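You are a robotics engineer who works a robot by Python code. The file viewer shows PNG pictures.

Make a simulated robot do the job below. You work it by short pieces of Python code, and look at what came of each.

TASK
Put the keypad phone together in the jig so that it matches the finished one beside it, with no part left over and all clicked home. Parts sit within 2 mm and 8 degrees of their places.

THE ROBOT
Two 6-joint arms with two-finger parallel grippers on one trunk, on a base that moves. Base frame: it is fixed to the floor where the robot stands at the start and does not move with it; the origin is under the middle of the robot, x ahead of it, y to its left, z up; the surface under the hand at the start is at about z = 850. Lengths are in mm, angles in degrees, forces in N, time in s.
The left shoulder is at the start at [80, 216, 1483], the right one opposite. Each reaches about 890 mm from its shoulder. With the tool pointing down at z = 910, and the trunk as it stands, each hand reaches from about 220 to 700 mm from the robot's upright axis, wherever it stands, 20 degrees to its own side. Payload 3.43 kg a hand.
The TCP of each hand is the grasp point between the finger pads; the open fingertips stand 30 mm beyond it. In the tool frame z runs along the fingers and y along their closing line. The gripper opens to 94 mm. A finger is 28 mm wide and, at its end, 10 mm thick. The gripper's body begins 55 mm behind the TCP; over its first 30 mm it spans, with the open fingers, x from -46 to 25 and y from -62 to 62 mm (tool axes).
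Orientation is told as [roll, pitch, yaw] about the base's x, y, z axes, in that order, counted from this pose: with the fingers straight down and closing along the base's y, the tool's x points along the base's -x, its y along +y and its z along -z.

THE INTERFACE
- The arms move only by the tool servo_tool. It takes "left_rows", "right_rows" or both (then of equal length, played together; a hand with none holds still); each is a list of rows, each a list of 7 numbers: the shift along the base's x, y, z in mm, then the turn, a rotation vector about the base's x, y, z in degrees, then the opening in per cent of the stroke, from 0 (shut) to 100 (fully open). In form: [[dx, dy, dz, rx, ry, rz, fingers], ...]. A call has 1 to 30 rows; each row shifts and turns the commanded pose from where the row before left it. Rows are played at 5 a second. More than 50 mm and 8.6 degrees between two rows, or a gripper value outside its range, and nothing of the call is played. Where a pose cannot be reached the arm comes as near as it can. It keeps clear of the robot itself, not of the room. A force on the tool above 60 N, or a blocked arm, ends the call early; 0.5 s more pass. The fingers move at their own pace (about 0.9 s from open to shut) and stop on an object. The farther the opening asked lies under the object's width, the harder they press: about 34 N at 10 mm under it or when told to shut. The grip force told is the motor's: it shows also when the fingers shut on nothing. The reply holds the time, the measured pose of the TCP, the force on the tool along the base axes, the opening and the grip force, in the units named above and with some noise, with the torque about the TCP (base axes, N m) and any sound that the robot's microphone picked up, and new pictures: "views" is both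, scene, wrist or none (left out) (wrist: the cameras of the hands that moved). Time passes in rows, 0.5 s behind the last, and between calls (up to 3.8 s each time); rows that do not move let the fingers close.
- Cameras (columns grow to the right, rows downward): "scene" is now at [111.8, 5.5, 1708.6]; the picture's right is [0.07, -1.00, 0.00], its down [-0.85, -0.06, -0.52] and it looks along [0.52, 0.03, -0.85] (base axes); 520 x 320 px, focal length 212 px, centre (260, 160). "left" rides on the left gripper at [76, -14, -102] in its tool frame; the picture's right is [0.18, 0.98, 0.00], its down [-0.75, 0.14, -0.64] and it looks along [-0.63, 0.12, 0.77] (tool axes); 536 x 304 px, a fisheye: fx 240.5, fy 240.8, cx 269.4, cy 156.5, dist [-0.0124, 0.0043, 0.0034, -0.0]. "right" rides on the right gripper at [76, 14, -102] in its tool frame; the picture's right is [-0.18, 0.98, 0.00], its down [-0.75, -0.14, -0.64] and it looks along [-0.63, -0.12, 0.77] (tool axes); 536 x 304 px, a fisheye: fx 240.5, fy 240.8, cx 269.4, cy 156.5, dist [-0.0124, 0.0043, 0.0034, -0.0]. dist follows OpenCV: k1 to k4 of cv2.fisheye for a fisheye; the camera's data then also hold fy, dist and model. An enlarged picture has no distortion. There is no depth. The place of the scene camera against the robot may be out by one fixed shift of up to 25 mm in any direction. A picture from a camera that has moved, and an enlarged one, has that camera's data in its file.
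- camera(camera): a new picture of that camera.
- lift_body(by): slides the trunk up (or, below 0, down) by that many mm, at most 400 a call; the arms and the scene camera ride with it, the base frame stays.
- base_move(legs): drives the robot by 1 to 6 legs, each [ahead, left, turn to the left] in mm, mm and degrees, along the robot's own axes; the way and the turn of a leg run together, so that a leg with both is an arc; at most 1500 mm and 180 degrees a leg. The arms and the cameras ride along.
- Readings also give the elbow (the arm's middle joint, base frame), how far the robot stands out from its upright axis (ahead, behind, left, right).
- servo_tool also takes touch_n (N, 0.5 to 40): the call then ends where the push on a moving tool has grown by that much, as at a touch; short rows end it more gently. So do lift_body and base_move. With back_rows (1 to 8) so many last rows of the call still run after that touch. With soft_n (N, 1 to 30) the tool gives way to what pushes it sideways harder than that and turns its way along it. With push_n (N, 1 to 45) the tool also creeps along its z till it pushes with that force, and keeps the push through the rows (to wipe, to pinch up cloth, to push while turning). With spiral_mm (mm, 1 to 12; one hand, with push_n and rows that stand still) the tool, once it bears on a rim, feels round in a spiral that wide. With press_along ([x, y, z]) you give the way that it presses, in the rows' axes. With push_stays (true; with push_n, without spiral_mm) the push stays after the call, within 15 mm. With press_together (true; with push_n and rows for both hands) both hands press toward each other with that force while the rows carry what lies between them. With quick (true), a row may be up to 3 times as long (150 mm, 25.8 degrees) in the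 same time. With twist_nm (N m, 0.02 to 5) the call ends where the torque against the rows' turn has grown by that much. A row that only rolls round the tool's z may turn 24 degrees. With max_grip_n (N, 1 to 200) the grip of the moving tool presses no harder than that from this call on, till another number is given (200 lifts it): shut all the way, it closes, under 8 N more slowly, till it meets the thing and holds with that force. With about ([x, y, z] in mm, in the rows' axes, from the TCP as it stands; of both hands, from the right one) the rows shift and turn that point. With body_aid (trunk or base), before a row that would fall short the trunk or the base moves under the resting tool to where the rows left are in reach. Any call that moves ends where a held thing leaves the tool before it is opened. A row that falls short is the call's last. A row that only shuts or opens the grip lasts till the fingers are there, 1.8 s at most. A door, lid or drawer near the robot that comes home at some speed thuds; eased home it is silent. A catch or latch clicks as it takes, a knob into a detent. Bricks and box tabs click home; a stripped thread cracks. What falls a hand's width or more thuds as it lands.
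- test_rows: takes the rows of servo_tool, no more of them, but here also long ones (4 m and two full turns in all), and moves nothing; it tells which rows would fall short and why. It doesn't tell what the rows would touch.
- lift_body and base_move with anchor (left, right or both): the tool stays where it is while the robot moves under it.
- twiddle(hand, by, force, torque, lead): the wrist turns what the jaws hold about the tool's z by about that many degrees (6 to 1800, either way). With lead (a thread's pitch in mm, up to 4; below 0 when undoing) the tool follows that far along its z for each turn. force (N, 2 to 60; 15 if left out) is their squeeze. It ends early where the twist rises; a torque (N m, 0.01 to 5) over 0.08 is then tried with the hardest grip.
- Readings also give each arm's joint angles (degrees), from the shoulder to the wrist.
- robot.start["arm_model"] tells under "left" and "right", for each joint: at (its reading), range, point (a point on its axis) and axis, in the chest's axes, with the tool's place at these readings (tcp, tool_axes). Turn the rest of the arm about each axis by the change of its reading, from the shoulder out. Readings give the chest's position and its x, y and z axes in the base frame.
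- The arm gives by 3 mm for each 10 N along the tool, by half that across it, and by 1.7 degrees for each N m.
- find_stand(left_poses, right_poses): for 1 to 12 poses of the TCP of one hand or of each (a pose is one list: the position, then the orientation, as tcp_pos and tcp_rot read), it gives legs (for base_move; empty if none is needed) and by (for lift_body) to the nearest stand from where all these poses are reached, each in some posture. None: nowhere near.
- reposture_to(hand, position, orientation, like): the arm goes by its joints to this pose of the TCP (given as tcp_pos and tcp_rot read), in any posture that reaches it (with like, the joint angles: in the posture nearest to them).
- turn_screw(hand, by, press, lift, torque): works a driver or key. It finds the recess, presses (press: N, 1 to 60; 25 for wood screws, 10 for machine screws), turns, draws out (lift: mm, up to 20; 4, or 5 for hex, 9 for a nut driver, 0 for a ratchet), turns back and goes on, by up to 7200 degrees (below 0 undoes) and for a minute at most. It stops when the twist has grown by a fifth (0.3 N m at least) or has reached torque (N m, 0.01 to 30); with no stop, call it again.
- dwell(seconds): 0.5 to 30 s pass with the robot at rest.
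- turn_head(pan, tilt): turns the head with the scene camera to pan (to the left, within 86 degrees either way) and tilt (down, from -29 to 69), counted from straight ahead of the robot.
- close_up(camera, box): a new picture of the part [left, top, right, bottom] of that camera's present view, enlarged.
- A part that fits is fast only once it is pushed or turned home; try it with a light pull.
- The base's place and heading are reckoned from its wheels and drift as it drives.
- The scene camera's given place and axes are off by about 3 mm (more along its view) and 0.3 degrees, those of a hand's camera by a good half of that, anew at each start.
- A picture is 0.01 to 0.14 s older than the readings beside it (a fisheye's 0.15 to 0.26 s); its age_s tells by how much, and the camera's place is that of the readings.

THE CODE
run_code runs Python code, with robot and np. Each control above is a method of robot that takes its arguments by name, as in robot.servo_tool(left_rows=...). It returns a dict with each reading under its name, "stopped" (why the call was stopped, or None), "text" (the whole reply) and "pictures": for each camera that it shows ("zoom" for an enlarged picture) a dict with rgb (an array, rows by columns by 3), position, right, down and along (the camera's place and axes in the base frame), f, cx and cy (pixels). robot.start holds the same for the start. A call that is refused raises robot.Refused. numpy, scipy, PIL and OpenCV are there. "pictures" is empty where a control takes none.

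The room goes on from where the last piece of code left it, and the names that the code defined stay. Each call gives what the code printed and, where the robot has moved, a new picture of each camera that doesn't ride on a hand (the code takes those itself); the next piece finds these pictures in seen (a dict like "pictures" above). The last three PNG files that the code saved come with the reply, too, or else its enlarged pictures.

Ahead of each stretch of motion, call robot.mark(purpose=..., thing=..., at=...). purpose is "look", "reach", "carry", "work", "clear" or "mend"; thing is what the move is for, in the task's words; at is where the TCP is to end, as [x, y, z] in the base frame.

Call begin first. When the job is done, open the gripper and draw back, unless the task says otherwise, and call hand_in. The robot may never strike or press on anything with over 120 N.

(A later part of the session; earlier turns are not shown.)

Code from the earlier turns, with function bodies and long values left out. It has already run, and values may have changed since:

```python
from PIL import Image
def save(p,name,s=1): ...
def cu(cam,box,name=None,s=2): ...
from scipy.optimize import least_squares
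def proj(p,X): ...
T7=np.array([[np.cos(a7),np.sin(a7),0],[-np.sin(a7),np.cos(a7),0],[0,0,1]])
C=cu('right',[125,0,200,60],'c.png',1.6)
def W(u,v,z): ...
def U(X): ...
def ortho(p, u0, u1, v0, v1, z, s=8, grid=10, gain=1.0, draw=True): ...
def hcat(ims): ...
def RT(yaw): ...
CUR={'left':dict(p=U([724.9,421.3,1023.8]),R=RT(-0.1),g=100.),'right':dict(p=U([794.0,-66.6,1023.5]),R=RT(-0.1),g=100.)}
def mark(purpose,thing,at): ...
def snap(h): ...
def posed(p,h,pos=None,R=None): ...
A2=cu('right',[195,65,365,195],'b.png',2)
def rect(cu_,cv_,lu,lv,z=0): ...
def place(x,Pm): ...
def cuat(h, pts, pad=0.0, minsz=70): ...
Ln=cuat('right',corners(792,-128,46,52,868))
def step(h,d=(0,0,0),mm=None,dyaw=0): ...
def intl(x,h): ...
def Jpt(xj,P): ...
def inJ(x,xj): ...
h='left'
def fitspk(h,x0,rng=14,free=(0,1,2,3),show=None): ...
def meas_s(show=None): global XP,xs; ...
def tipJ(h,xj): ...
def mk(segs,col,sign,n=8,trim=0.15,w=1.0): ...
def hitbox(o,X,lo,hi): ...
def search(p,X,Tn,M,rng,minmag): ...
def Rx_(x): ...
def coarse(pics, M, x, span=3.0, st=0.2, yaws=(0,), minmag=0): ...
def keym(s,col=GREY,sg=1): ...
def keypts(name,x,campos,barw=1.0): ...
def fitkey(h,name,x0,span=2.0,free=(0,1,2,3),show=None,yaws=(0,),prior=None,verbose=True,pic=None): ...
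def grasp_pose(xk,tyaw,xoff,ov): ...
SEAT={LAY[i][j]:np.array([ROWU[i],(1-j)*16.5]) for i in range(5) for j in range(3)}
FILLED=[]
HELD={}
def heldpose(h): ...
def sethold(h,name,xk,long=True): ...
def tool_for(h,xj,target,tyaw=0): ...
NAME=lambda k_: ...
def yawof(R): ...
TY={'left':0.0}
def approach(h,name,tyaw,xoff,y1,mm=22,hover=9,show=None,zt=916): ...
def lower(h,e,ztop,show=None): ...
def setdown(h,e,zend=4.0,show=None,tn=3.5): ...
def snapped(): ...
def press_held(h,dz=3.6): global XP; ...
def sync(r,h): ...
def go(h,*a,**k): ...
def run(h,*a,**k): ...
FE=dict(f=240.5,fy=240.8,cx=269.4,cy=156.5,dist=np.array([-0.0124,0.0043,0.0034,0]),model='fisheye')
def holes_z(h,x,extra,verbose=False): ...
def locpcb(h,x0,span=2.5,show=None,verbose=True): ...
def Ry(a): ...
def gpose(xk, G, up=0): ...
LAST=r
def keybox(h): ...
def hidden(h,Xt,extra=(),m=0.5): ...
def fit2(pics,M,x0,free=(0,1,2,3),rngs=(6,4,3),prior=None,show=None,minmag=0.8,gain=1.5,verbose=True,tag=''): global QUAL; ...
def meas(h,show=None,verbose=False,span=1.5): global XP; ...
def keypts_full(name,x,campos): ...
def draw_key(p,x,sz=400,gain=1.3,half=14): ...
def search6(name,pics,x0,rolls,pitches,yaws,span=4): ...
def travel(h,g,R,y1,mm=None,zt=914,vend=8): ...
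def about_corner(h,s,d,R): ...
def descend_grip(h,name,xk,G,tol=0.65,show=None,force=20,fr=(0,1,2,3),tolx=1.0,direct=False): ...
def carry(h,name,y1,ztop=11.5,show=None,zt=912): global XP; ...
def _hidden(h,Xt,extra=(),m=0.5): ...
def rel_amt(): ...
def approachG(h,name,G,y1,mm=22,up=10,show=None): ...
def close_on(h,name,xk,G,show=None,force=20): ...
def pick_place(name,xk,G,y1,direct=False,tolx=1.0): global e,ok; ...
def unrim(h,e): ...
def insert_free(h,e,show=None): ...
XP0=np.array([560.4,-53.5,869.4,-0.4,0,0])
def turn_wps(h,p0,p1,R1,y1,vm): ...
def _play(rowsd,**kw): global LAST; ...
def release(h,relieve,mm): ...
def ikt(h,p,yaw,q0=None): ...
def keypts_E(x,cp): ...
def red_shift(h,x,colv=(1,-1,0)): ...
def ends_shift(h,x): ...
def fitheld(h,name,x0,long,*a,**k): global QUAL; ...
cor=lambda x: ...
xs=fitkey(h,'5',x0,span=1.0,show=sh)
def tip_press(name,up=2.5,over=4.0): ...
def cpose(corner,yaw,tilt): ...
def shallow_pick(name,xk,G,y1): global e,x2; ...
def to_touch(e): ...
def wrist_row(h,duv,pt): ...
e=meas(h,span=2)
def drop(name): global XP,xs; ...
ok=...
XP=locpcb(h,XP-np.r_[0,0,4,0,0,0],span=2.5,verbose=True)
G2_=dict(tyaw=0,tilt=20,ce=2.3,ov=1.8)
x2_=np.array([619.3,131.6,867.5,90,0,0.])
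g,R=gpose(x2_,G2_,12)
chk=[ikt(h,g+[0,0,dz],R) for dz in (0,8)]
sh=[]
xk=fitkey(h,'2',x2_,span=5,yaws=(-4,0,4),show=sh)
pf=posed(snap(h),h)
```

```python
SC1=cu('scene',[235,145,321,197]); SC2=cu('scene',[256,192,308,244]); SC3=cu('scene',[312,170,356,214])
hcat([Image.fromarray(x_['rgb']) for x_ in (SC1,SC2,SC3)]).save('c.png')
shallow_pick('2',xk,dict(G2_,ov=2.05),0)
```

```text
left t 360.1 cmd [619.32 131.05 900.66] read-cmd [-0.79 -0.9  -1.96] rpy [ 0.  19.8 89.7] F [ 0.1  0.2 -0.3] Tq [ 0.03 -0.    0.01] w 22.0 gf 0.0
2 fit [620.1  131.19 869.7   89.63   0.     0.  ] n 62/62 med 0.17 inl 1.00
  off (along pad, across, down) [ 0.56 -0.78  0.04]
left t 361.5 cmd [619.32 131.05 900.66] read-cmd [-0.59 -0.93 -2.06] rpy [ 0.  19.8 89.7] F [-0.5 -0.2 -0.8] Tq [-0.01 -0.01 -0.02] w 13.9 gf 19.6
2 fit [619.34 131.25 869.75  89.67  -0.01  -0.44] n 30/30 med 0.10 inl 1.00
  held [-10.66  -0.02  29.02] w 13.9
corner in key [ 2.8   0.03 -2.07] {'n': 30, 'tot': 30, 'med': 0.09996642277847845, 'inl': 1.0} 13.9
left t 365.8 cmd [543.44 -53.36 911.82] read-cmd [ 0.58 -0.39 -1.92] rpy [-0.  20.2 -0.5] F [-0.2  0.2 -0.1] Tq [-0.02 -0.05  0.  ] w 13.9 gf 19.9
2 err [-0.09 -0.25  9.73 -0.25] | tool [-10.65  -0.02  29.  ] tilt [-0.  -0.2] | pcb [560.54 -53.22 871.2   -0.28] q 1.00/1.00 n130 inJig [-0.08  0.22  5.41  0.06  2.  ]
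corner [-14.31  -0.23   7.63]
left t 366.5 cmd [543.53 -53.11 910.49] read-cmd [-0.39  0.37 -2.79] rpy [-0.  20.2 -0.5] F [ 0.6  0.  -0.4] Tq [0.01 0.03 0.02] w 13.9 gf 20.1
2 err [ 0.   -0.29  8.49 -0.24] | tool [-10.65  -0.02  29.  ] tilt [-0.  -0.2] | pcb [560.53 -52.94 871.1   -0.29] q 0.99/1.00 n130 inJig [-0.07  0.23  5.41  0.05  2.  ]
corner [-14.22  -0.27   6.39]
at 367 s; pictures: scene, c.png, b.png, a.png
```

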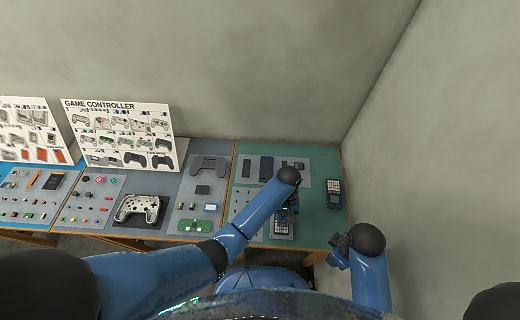

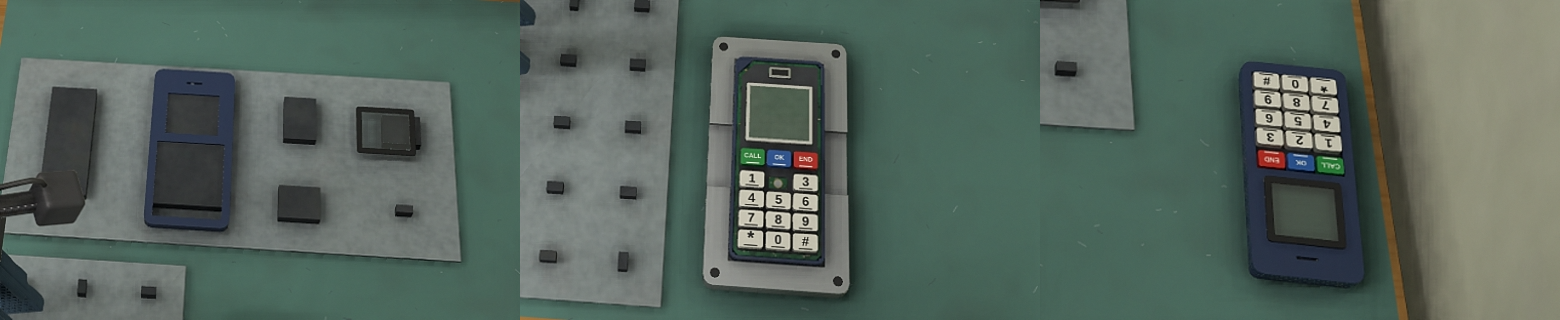

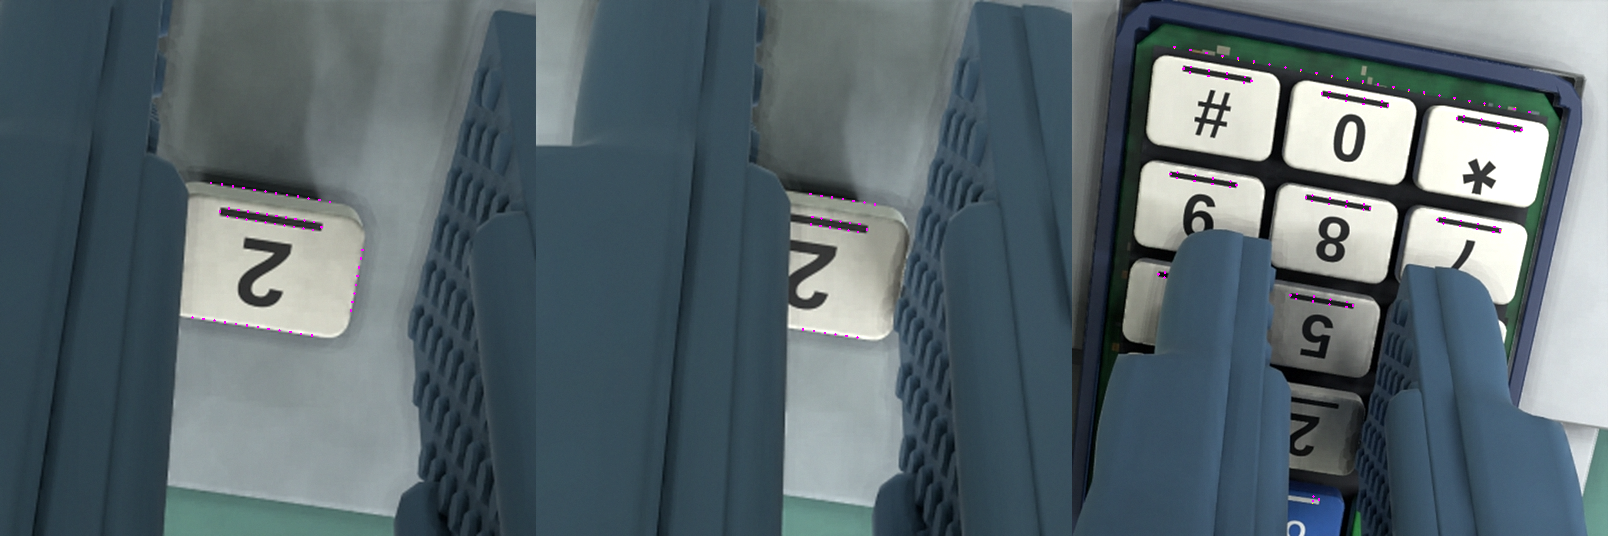

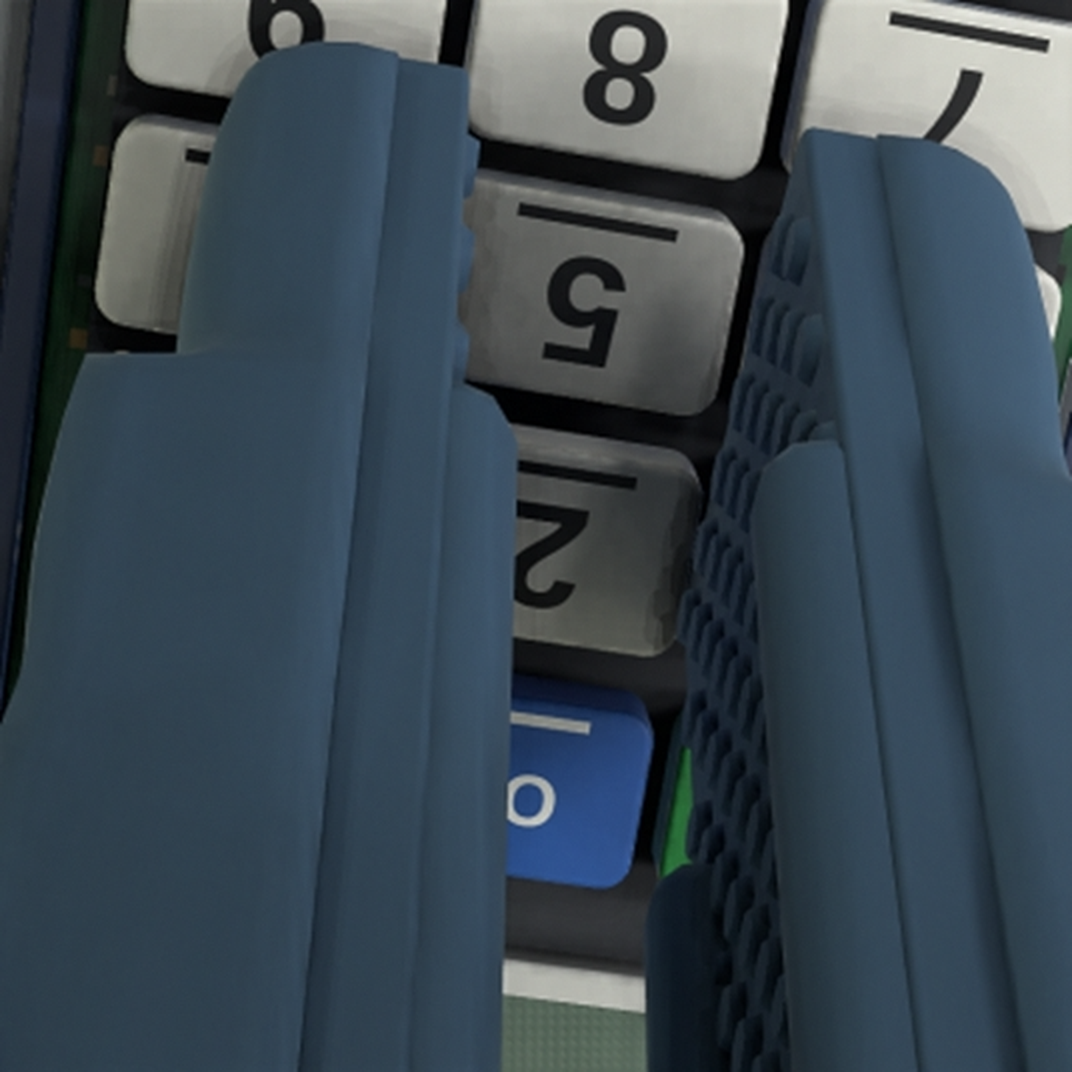

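```python
e=to_touch(e)
if max(abs(e[0]),abs(e[1]))<0.5 and cor(XP)[2]<5.5: drop('2')
```

```text
left t 368.5 cmd [543.53 -52.87 908.14] read-cmd [ 0.16 -1.15 -0.24] rpy [-0.  20.2 -0.5] F [0.1 0.5 0.9] Tq [ 0.02 -0.   -0.02] w 13.9 gf 19.2
  >> stopped in row 7 (left hand): the force on the tool changed by as much as was asked; the commanded pose now lies on the row's line, as far along as the tool got ["stopped in row 7 (left hand): the force on the tool changed by as much as was asked; the commanded pose now lies on the row's line, as far along as the tool got"]
2 err [ 0.37 -0.54  7.2  -0.23] | tool [-10.65  -0.02  29.  ] tilt [-0.   -0.21] | pcb [560.33 -53.59 869.81  -0.3 ] q 1.00/1.00 n129 inJig [-0.07  0.21  5.41  0.05  2.  ]
corner [-13.85  -0.52   5.1 ] [0.06 0.5  0.9 ]
at 368 s; pictures: scene, a.png
```

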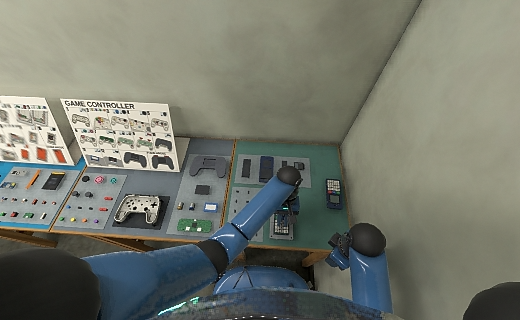

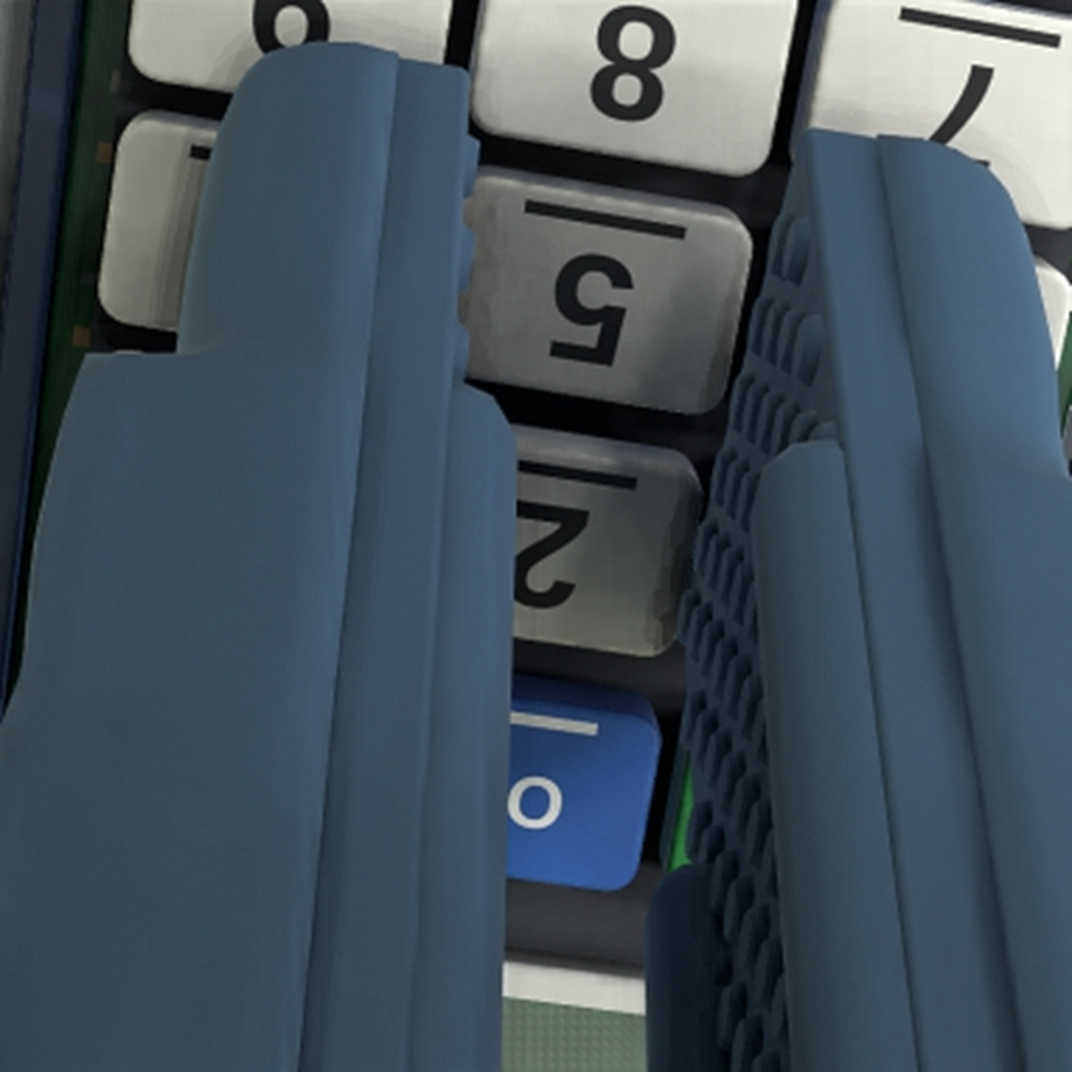

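```python
drop('2')
d_=inJ(xs,XP)-np.r_[SEAT['2'],0,0]
if d_[2]<6.0 and max(abs(d_[0]),abs(d_[1]))<0.7:
    ok=tip_press('2',over=5.3); print(ok,U(LAST['left_force']))
    if not ok and U(LAST['left_force'])[2]<16:
        run(h,[step(h,(0.3,0,-1.0)),step(h,(0.3,0,-1.0)),step(h),step(h)]); ok=snapped(); print(ok,U(LAST['left_force']))
    XP=locpcb(h,XP-np.r_[0,0,4,0,0,0],span=2.5,verbose=True); print(cor(XP))
```

```text
left t 369.6 cmd [543.69 -54.02 907.9 ] read-cmd [0.21 0.07 0.  ] rpy [-0.  20.2 -0.5] F [-0.9  0.2  1.9] Tq [ 0.01  0.01 -0.03] w 19.3 gf 0.0
2 fit [542.92 -54.25 875.4   -0.34   0.     0.  ] n 59/59 med 0.11 inl 1.00
in phone [-0.2  -0.22  5.55  0.06]
2 fit [542.91 -54.25 875.45  -0.29  -0.2   -0.83] n 59/59 med 0.10 inl 1.00
in phone [-0.21 -0.22  5.6   0.11] [-0.2  -0.83]
left t 371.0 cmd [540.64 -54.02 910.4 ] read-cmd [0.41 0.64 0.2 ] rpy [-0.  20.2 -0.5] F [ 0.6 -0.3  0.2] Tq [ 0.06 -0.01  0.02] w 4.5 gf 0.1
left t 372.5 cmd [540.64 -54.02 902.59] read-cmd [-0.42  0.44  4.91] rpy [ 0.  20.1 -0.4] F [ 0.1  1.6 11.5] Tq [ 0.06 -0.03  0.02] w 0.1 gf 17.2
  >> None ['heard: snap']
True [ 0.1  1.6 11.5]
pnp [560.43 -54.19 859.96  -0.25  -0.    -0.  ] res mm [-0.  0. -0.  0.]
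pcb fit [560.36 -54.49 865.36  -0.25   0.     0.  ] n 141/143 med 0.20 inl 1.00
[-16.88   0.37   4.25]
at 373 s; pictures: scene, b.png, a.png
```

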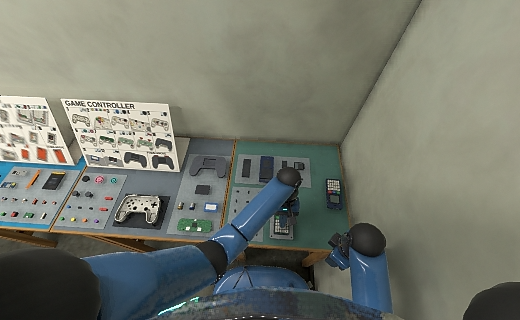

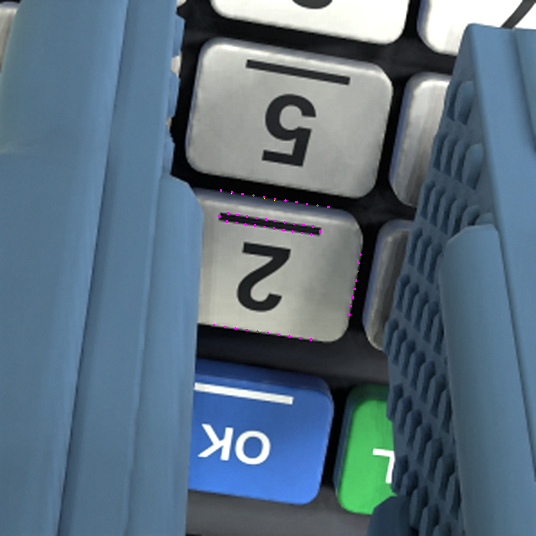

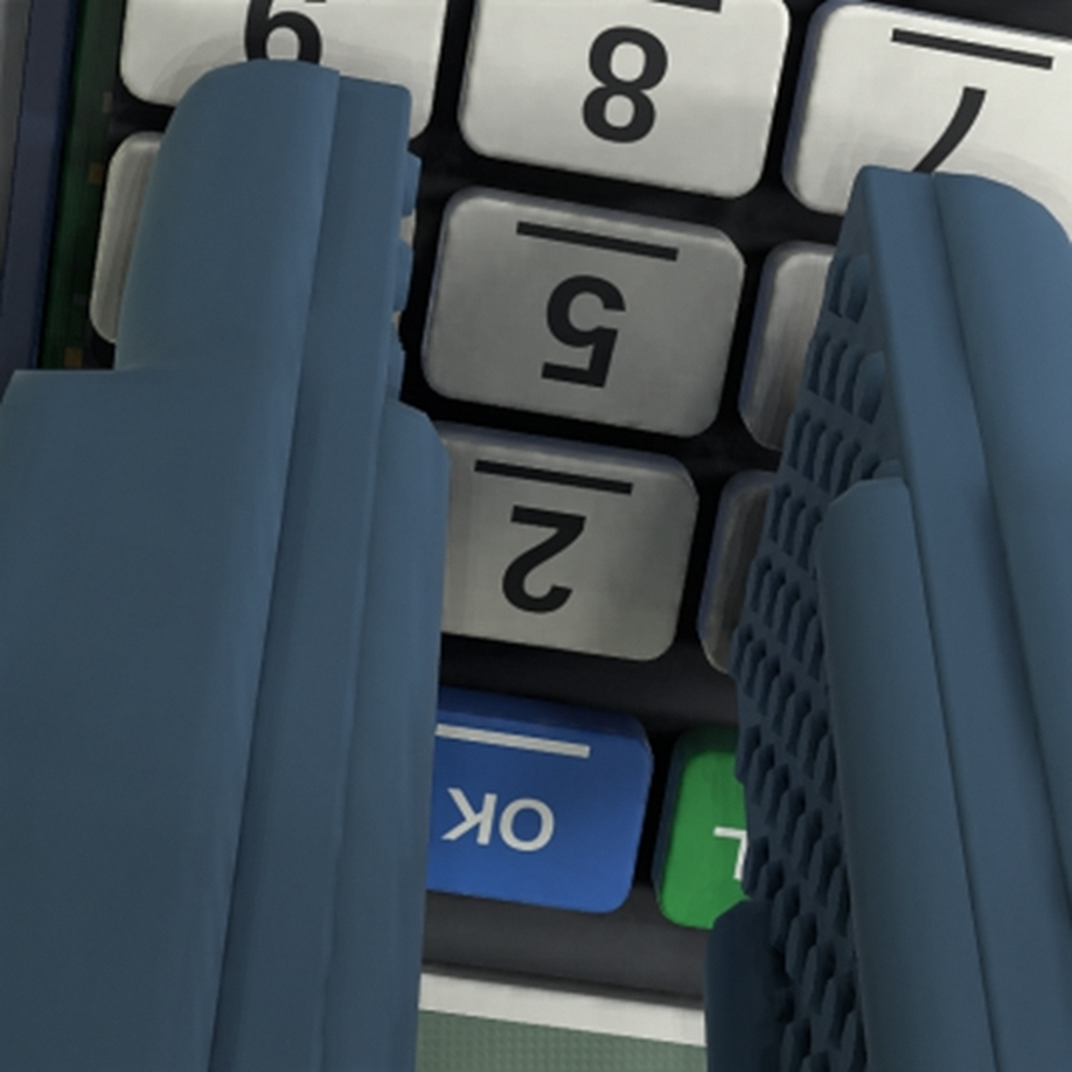

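```python
cands=[k for k,v in globals().items() if isinstance(v,dict) and 'rgb' in v and 'position' in v]
for tgt,nm in [((773,15,868),'cover'),((794,-129,864),'lens'),((690,-275,868),'model')]:
    out=[]
    for k in cands:
        q=globals()[k]
        try:
            uv=proj(q,W(*tgt)); H_,W_=q['rgb'].shape[:2]; dvec=W(*tgt)-q['position']
            if 0<uv[0]<W_ and 0<uv[1]<H_ and dvec@q['along']>0: out.append((round(q['f']/np.linalg.norm(dvec),1),k,U(q['position']).round(0).tolist()))
        except Exception as ex: pass
    print(nm,sorted(out,reverse=True)[:8])
ortho(SC1,690,860,-180,130,866,s=4.5,grid=20,gain=1.3).save('a.png')
```

```text
cover [(np.float64(3.1), 'A2', [786.0, -143.0, 1021.0]), (np.float64(1.5), 'L2', [533.0, 252.0, 1176.0]), (np.float64(1.4), 'SC1', [310.0, 4.0, 1693.0]), (np.float64(1.4), 'S4s', [309.0, 14.0, 1661.0]), (np.float64(1.4), 'S4', [310.0, 4.0, 1660.0]), (np.float64(1.3), 'S2', [112.0, -8.0, 1709.0]), (np.float64(0.9), 'B', [703.0, -151.0, 1124.0]), (np.float64(0.8), 'rr', [703.0, -151.0, 1124.0])]
lens [(np.float64(7.5), 'Ln', [785.0, -139.0, 1020.0]), (np.float64(3.3), 'A_', [706.0, -151.0, 1124.0]), (np.float64(3.2), 'A', [703.0, -151.0, 1124.0]), (np.float64(1.4), 'S4s', [309.0, 14.0, 1661.0]), (np.float64(1.4), 'S4', [310.0, 4.0, 1660.0]), (np.float64(1.3), 'SC1', [310.0, 4.0, 1693.0]), (np.float64(1.2), 'S2', [112.0, -8.0, 1709.0]), (np.float64(1.2), 'L2', [533.0, 252.0, 1176.0])]
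model [(np.float64(3.6), 'C', [703.0, -151.0, 1124.0]), (np.float64(1.6), 'SC3', [310.0, 4.0, 1693.0]), (np.float64(0.8), 'rr', [703.0, -151.0, 1124.0]), (np.float64(0.6), 'pr_', [367.0, -265.0, 1050.0]), (np.float64(0.4), 'pl', [533.0, 252.0, 1176.0]), (np.float64(0.2), 'sc', [111.0, 1.0, 1710.0])]
at 373 s; pictures: a.png
```

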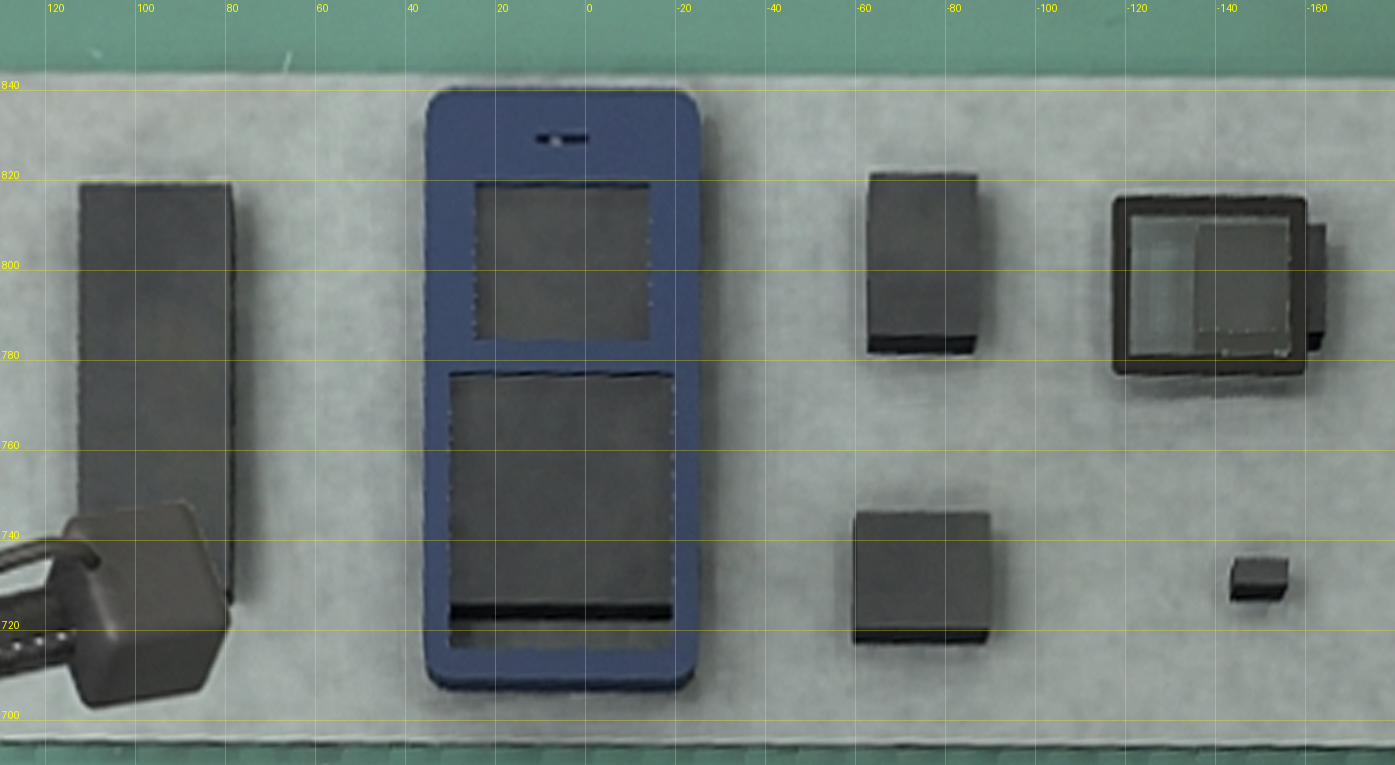

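```python
save(A2,'a.png',2); save(Ln,'b.png',2); save(C,'c.png',2)
```

```text
at 373 s; pictures: a.png, b.png, c.png
```

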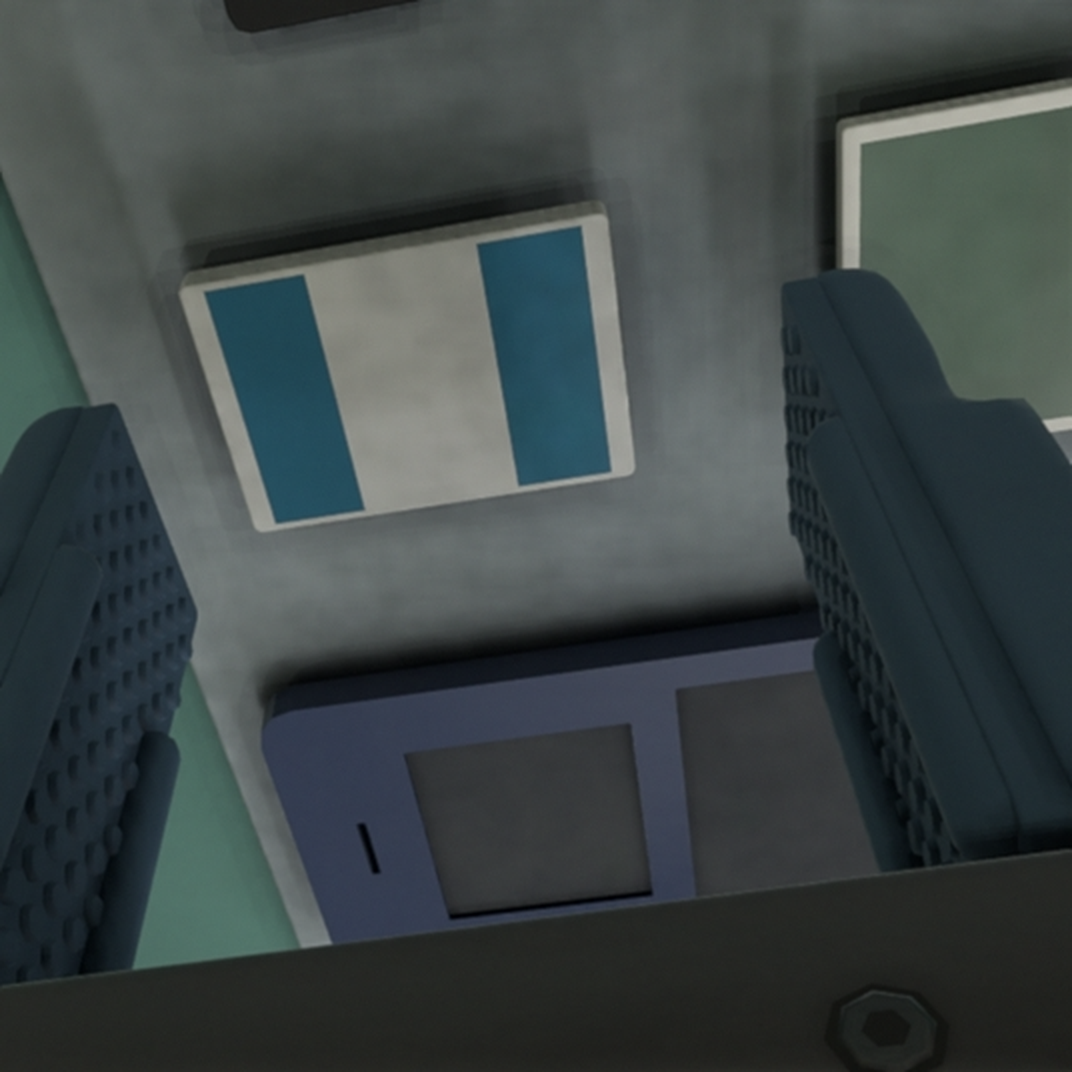

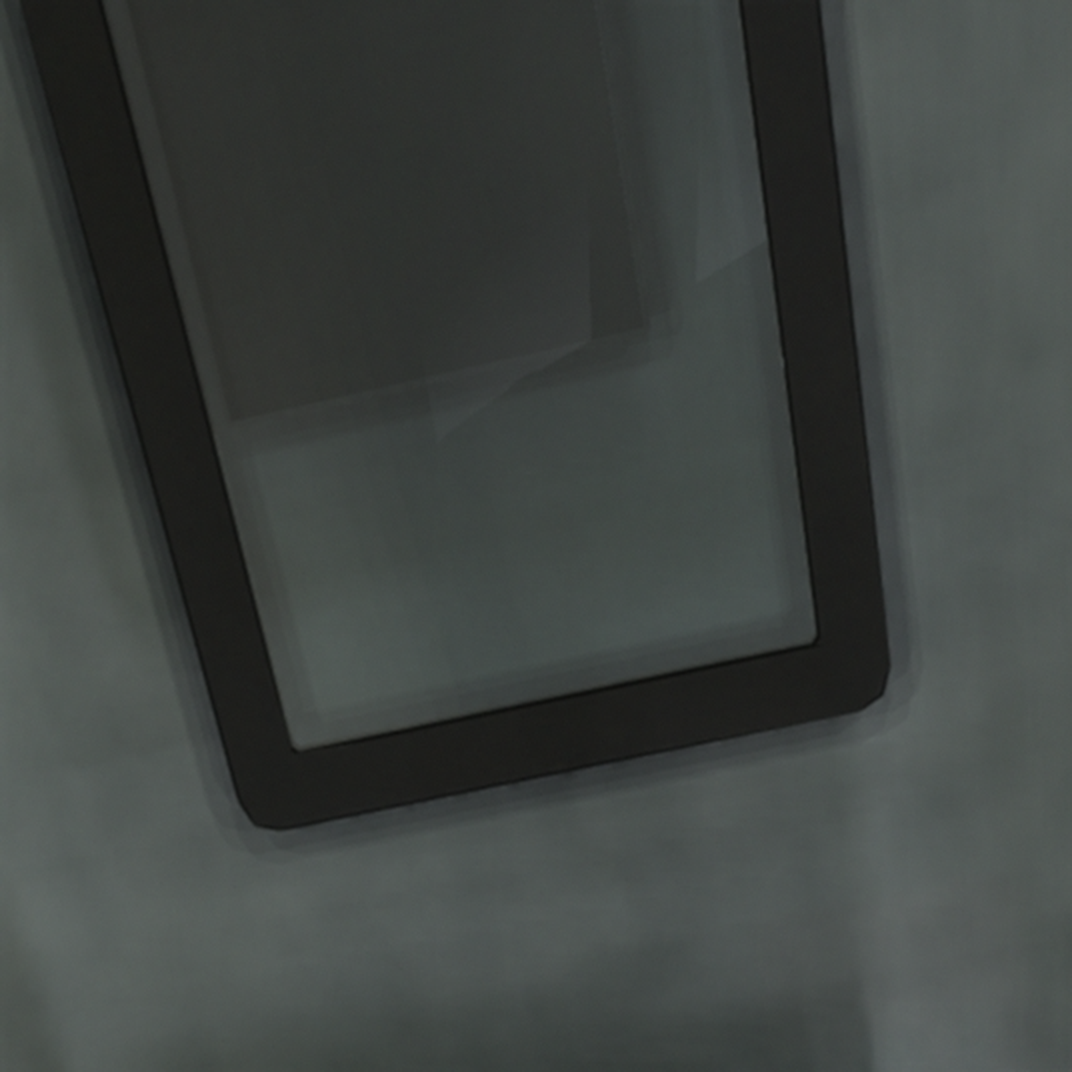

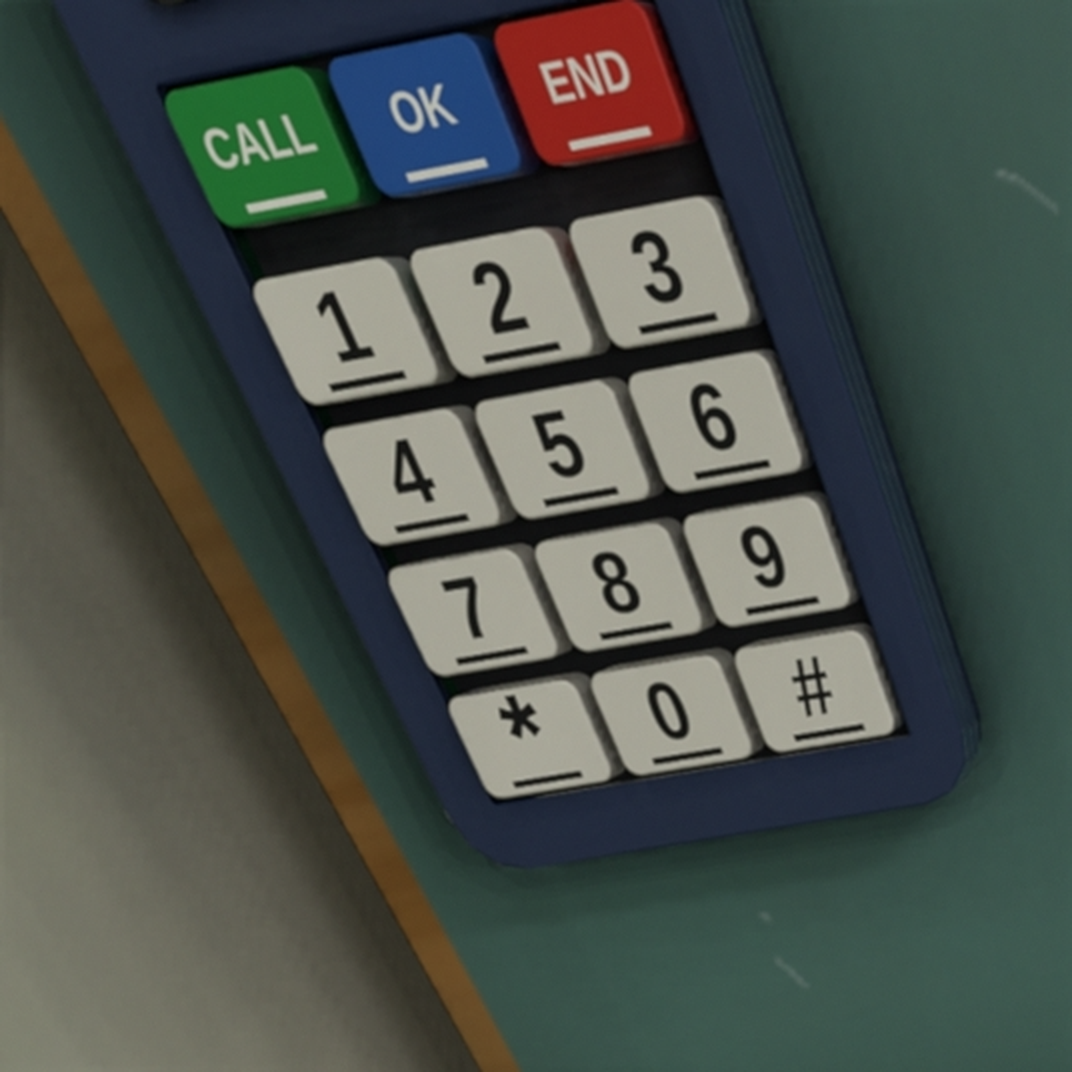

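```python
def bp(p,uv,z):
    s=least_squares(lambda x: proj(p,W(x[0],x[1],z))-np.array(uv,float),[770,0.]); return s.x
for z in (862,864,866):
    win=np.array([bp(A2,np.array(t)/2,z) for t in [(404,752),(630,723),(652,895),(448,918)]])
    ed=np.array([bp(A2,np.array(t)/2,z) for t in [(285,714),(814,638),(676,688)]])
    print(z,win.round(1).tolist(),ed.round(1).tolist())
    for dz in (5,6,7,8): print('   bottom',dz,[bp(A2,np.array(t)/2,z-dz).round(1).tolist() for t in [(285,686),(810,611)]])
for tl in (0,-5,-10):
  for z in (886,906,920):
    print(tl,z,ikt(h,np.array([773,15,z]),RT(0)@Ry(tl)),ikt(h,np.array([560,-53.5,z+10]),RT(0)@Ry(tl)))
```

```text
862 [[820.9, -6.2], [785.7, -5.6], [786.2, 33.4], [821.5, 32.8]] [[837.0, -17.0], [757.8, -16.9], [778.3, -11.2]]
   bottom 5 [[837.1, -18.5], [757.4, -18.0]]
   bottom 6 [[837.5, -17.7], [757.2, -17.3]]
   bottom 7 [[837.8, -17.0], [757.0, -16.5]]
   bottom 8 [[838.1, -16.2], [756.9, -15.7]]
864 [[820.4, -7.9], [785.7, -7.3], [786.2, 31.2], [821.0, 30.6]] [[836.4, -18.6], [758.1, -18.4], [778.3, -12.9]]
   bottom 5 [[836.5, -20.0], [757.7, -19.5]]
   bottom 6 [[836.8, -19.2], [757.5, -18.8]]
   bottom 7 [[837.1, -18.5], [757.4, -18.0]]
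   bottom 8 [[837.5, -17.7], [757.2, -17.3]]
866 [[820.0, -9.6], [785.7, -9.1], [786.2, 29.0], [820.6, 28.4]] [[835.7, -20.2], [758.5, -20.0], [778.4, -14.5]]
   bottom 5 [[835.9, -21.5], [758.1, -21.1]]
   bottom 6 [[836.2, -20.7], [757.9, -20.3]]
   bottom 7 [[836.5, -20.0], [757.7, -19.5]]
   bottom 8 [[836.8, -19.2], [757.5, -18.8]]
0 886 (array([-22.,  33.,   0.,  48.,   0., -80.,  22.]), 0.0) (array([-44.,   5.,   0.,  90.,   0., -95.,  44.]), 0.0)
0 906 (array([-22.,  31.,   0.,  53.,   0., -85.,  22.]), 0.0) (array([-44.,   5.,   0.,  94.,   0., -99.,  44.]), 0.0)
0 920 (array([-22.,  31.,   0.,  57.,   0., -88.,  22.]), 0.0) (array([ -44.,    5.,    0.,   96.,    0., -101.,   44.]), 0.0)
-5 886 (array([-23.,  29.,   0.,  54.,  -2., -78.,  23.]), 0.0) (array([-45.,   3.,   0.,  92.,  -4., -92.,  45.]), 0.0)
-5 906 (array([-23.,  28.,   0.,  59.,  -2., -82.,  23.]), 0.0) (array([-45.,   3.,   0.,  96.,  -4., -95.,  45.]), 0.0)
-5 920 (array([-23.,  27.,   0.,  63.,  -2., -85.,  23.]), 0.0) (array([-45.,   3.,   0.,  98.,  -4., -98.,  45.]), 0.0)
-10 886 (array([-23.,  25.,   0.,  59.,  -4., -75.,  24.]), 0.0) (array([-47.,   1.,   0.,  94.,  -7., -88.,  47.]), 0.0)
-10 906 (array([-23.,  24.,   0.,  64.,  -4., -79.,  24.]), 0.0) (array([-47.,   1.,   0.,  98.,  -7., -92.,  47.]), 0.0)
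-10 920 (array([-23.,  24.,   0.,  67.,  -4., -82.,  24.]), 0.0) (array([-47.,   1.,   0., 100.,  -7., -95.,  47.]), 0.0)
at 373 s; pictures: none, as the robot has not moved
```

```python
CUR[h]['p']=CUR[h]['p']-np.r_[(XP[:2]-XP0[:2])*0.8,0]
c=CUR[h]['p']; g=np.array([773,13.5,906.])
mark('reach','front cover',g-[0,0,19])
go(h,[(c+[0,0,8],None,None,5),(c+[8,2,20],None,None,16),(g+[-14,-4,12],RT(0),78,36),(g,None,None,10)],still=3); TY[h]=0
pf=posed(snap(h),h); save(pf,'b.png',2)
pc=cuat(h,[[773+a,13+b,863] for a in(-68,68) for b in (-32,32)],pad=4)
ortho(pc,700,850,-35,60,863,s=7,grid=10,gain=1.4).save('a.png')
```

```text
left t 375.8 cmd [773.   13.5 906. ] read-cmd [-0.73 -0.15 -1.2 ] rpy [-0.   0.4 -0. ] F [ 0.2 -0.7  0.1] Tq [-0.02 -0.01 -0.01] w 78.1 gf 0.1
at 376 s; pictures: scene, b.png, a.png
```

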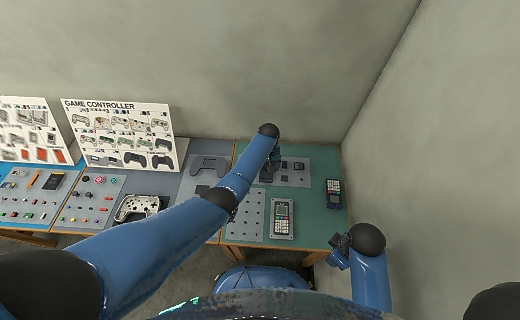

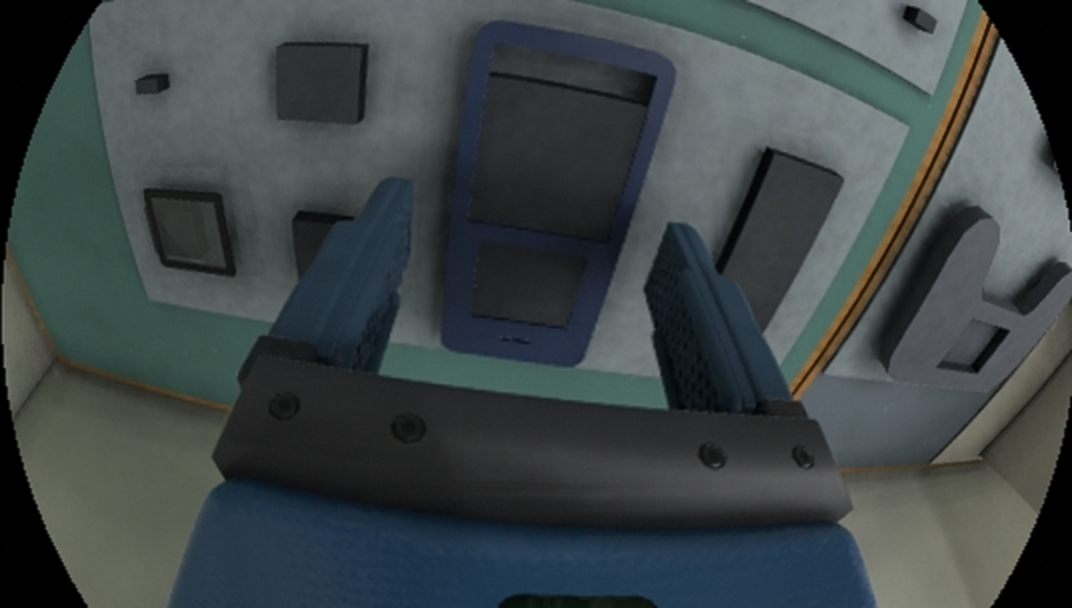

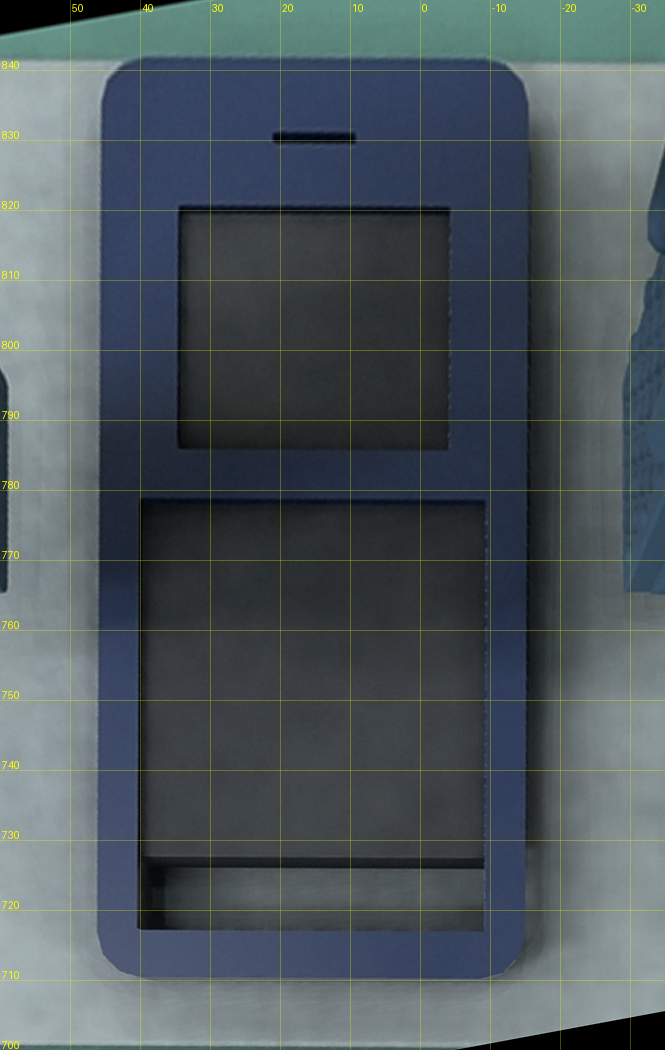

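```python
BL=(-0.7,-0.3,1.0)
def covpts():
    ko=rect(-27.9,0,61.8,49.5); wi=rect(27.4,0,34.9,38.8); ou=rect(0,0,131.7,61.1)
    return np.vstack([mk(ko,BL,0,30,0.06),mk(wi,BL,0,14,0.08,0.6),mk(ou,BL,0,40,0.1)])
MC=covpts()
def cov_pics(x,vis=None):
    Xt=U(place(x,MC[:,:3]).T).T; ok=~_hidden(h,Xt,(),0.6)
    q=proj(posed(FE,h),Xt@T7); ok&=(q[:,1]>3)
    if vis is not None: ok&=vis
    out=[]
    for lo,hi in ((-70,-25),(-25,70)):
        idx=np.where(ok&(MC[:,0]>=lo)&(MC[:,0]<hi))[0]
        if len(idx)>5: out.append((cuat(h,Xt[idx],pad=6),idx))
    return out
xc=np.array([775.8,15.4,863,-0.2,0,0.]); sh=[]
xc=fit2(cov_pics(xc),MC,xc,(0,1,2,3,4,5),(5,3.5,2.5),None,sh,tag='cover')
g=np.array([xc[0],xc[1],xc[2]+24.5]); mark('reach','front cover',g)
go(h,[(g+[0,0,5],RT(xc[3]),70,7),(g,None,None,3)],still=0)
run(h,[step(h,mm=0),step(h)],max_grip_n=200)
x0=np.r_[xc[:3],xc[3],0,0]; pics=cov_pics(x0); x0=coarse(pics,MC,x0,2.5,0.25)
xc=fit2(pics,MC,x0,(0,1,2,3,4,5),(5,3.5,2.5),None,sh,tag='cover'); print(intl(xc,h))
hcat(sh).save('a.png'); save(snap(h),'b.png',2)
```

```text
cover fit [775.8   15.31 862.92  -0.27   0.06   0.31] n 256/296 med 0.16 inl 1.00
left t 377.8 cmd [775.8   15.31 887.42] read-cmd [ 0.3   0.49 -1.82] rpy [-0.1 -0.1 -0.2] F [-0.4 -0.   0. ] Tq [-0.03 -0.02 -0.01] w 70.0 gf 0.1
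left t 378.9 cmd [775.8   15.31 887.42] read-cmd [ 0.98  0.3  -0.72] rpy [-0.1  0.  -0.2] F [ 0.1 -0.4  0.1] Tq [-0.02  0.    0.  ] w 60.1 gf 34.3
cover fit [775.37  15.35 862.51  -0.2    0.65   0.54] n 232/262 med 0.18 inl 0.91
[ 0.43  0.09 24.91]
at 379 s; pictures: scene, b.png
```

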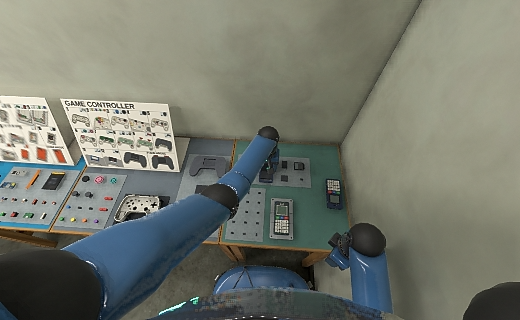

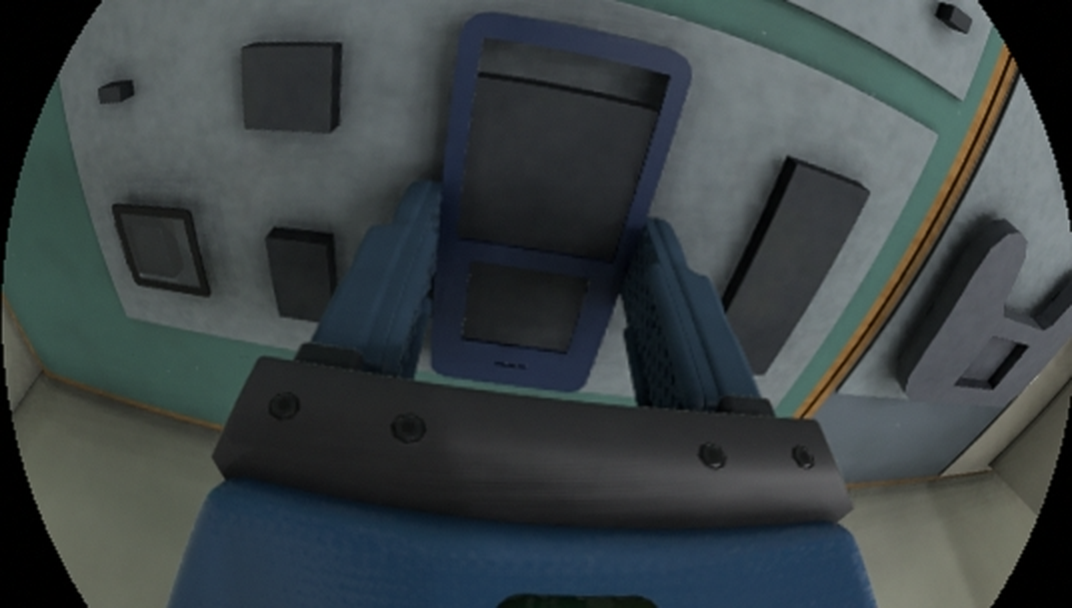

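```python
LN2=cuat(h,[[794+a,-132+b,863] for a in(-24,24) for b in (-28,28)],pad=4)
hcat(sh[2:]+[Image.fromarray(np.clip(LN2['rgb']*1.6,0,255).astype(np.uint8))]).save('a.png')
pcs=[p_ for p_,_ in pics]
hcat([ortho(p_,700,850,-25,55,862.6,s=7,grid=10,gain=1.5) for p_ in pcs]).save('b.png')
```

```text
at 379 s; pictures: a.png, b.png
```

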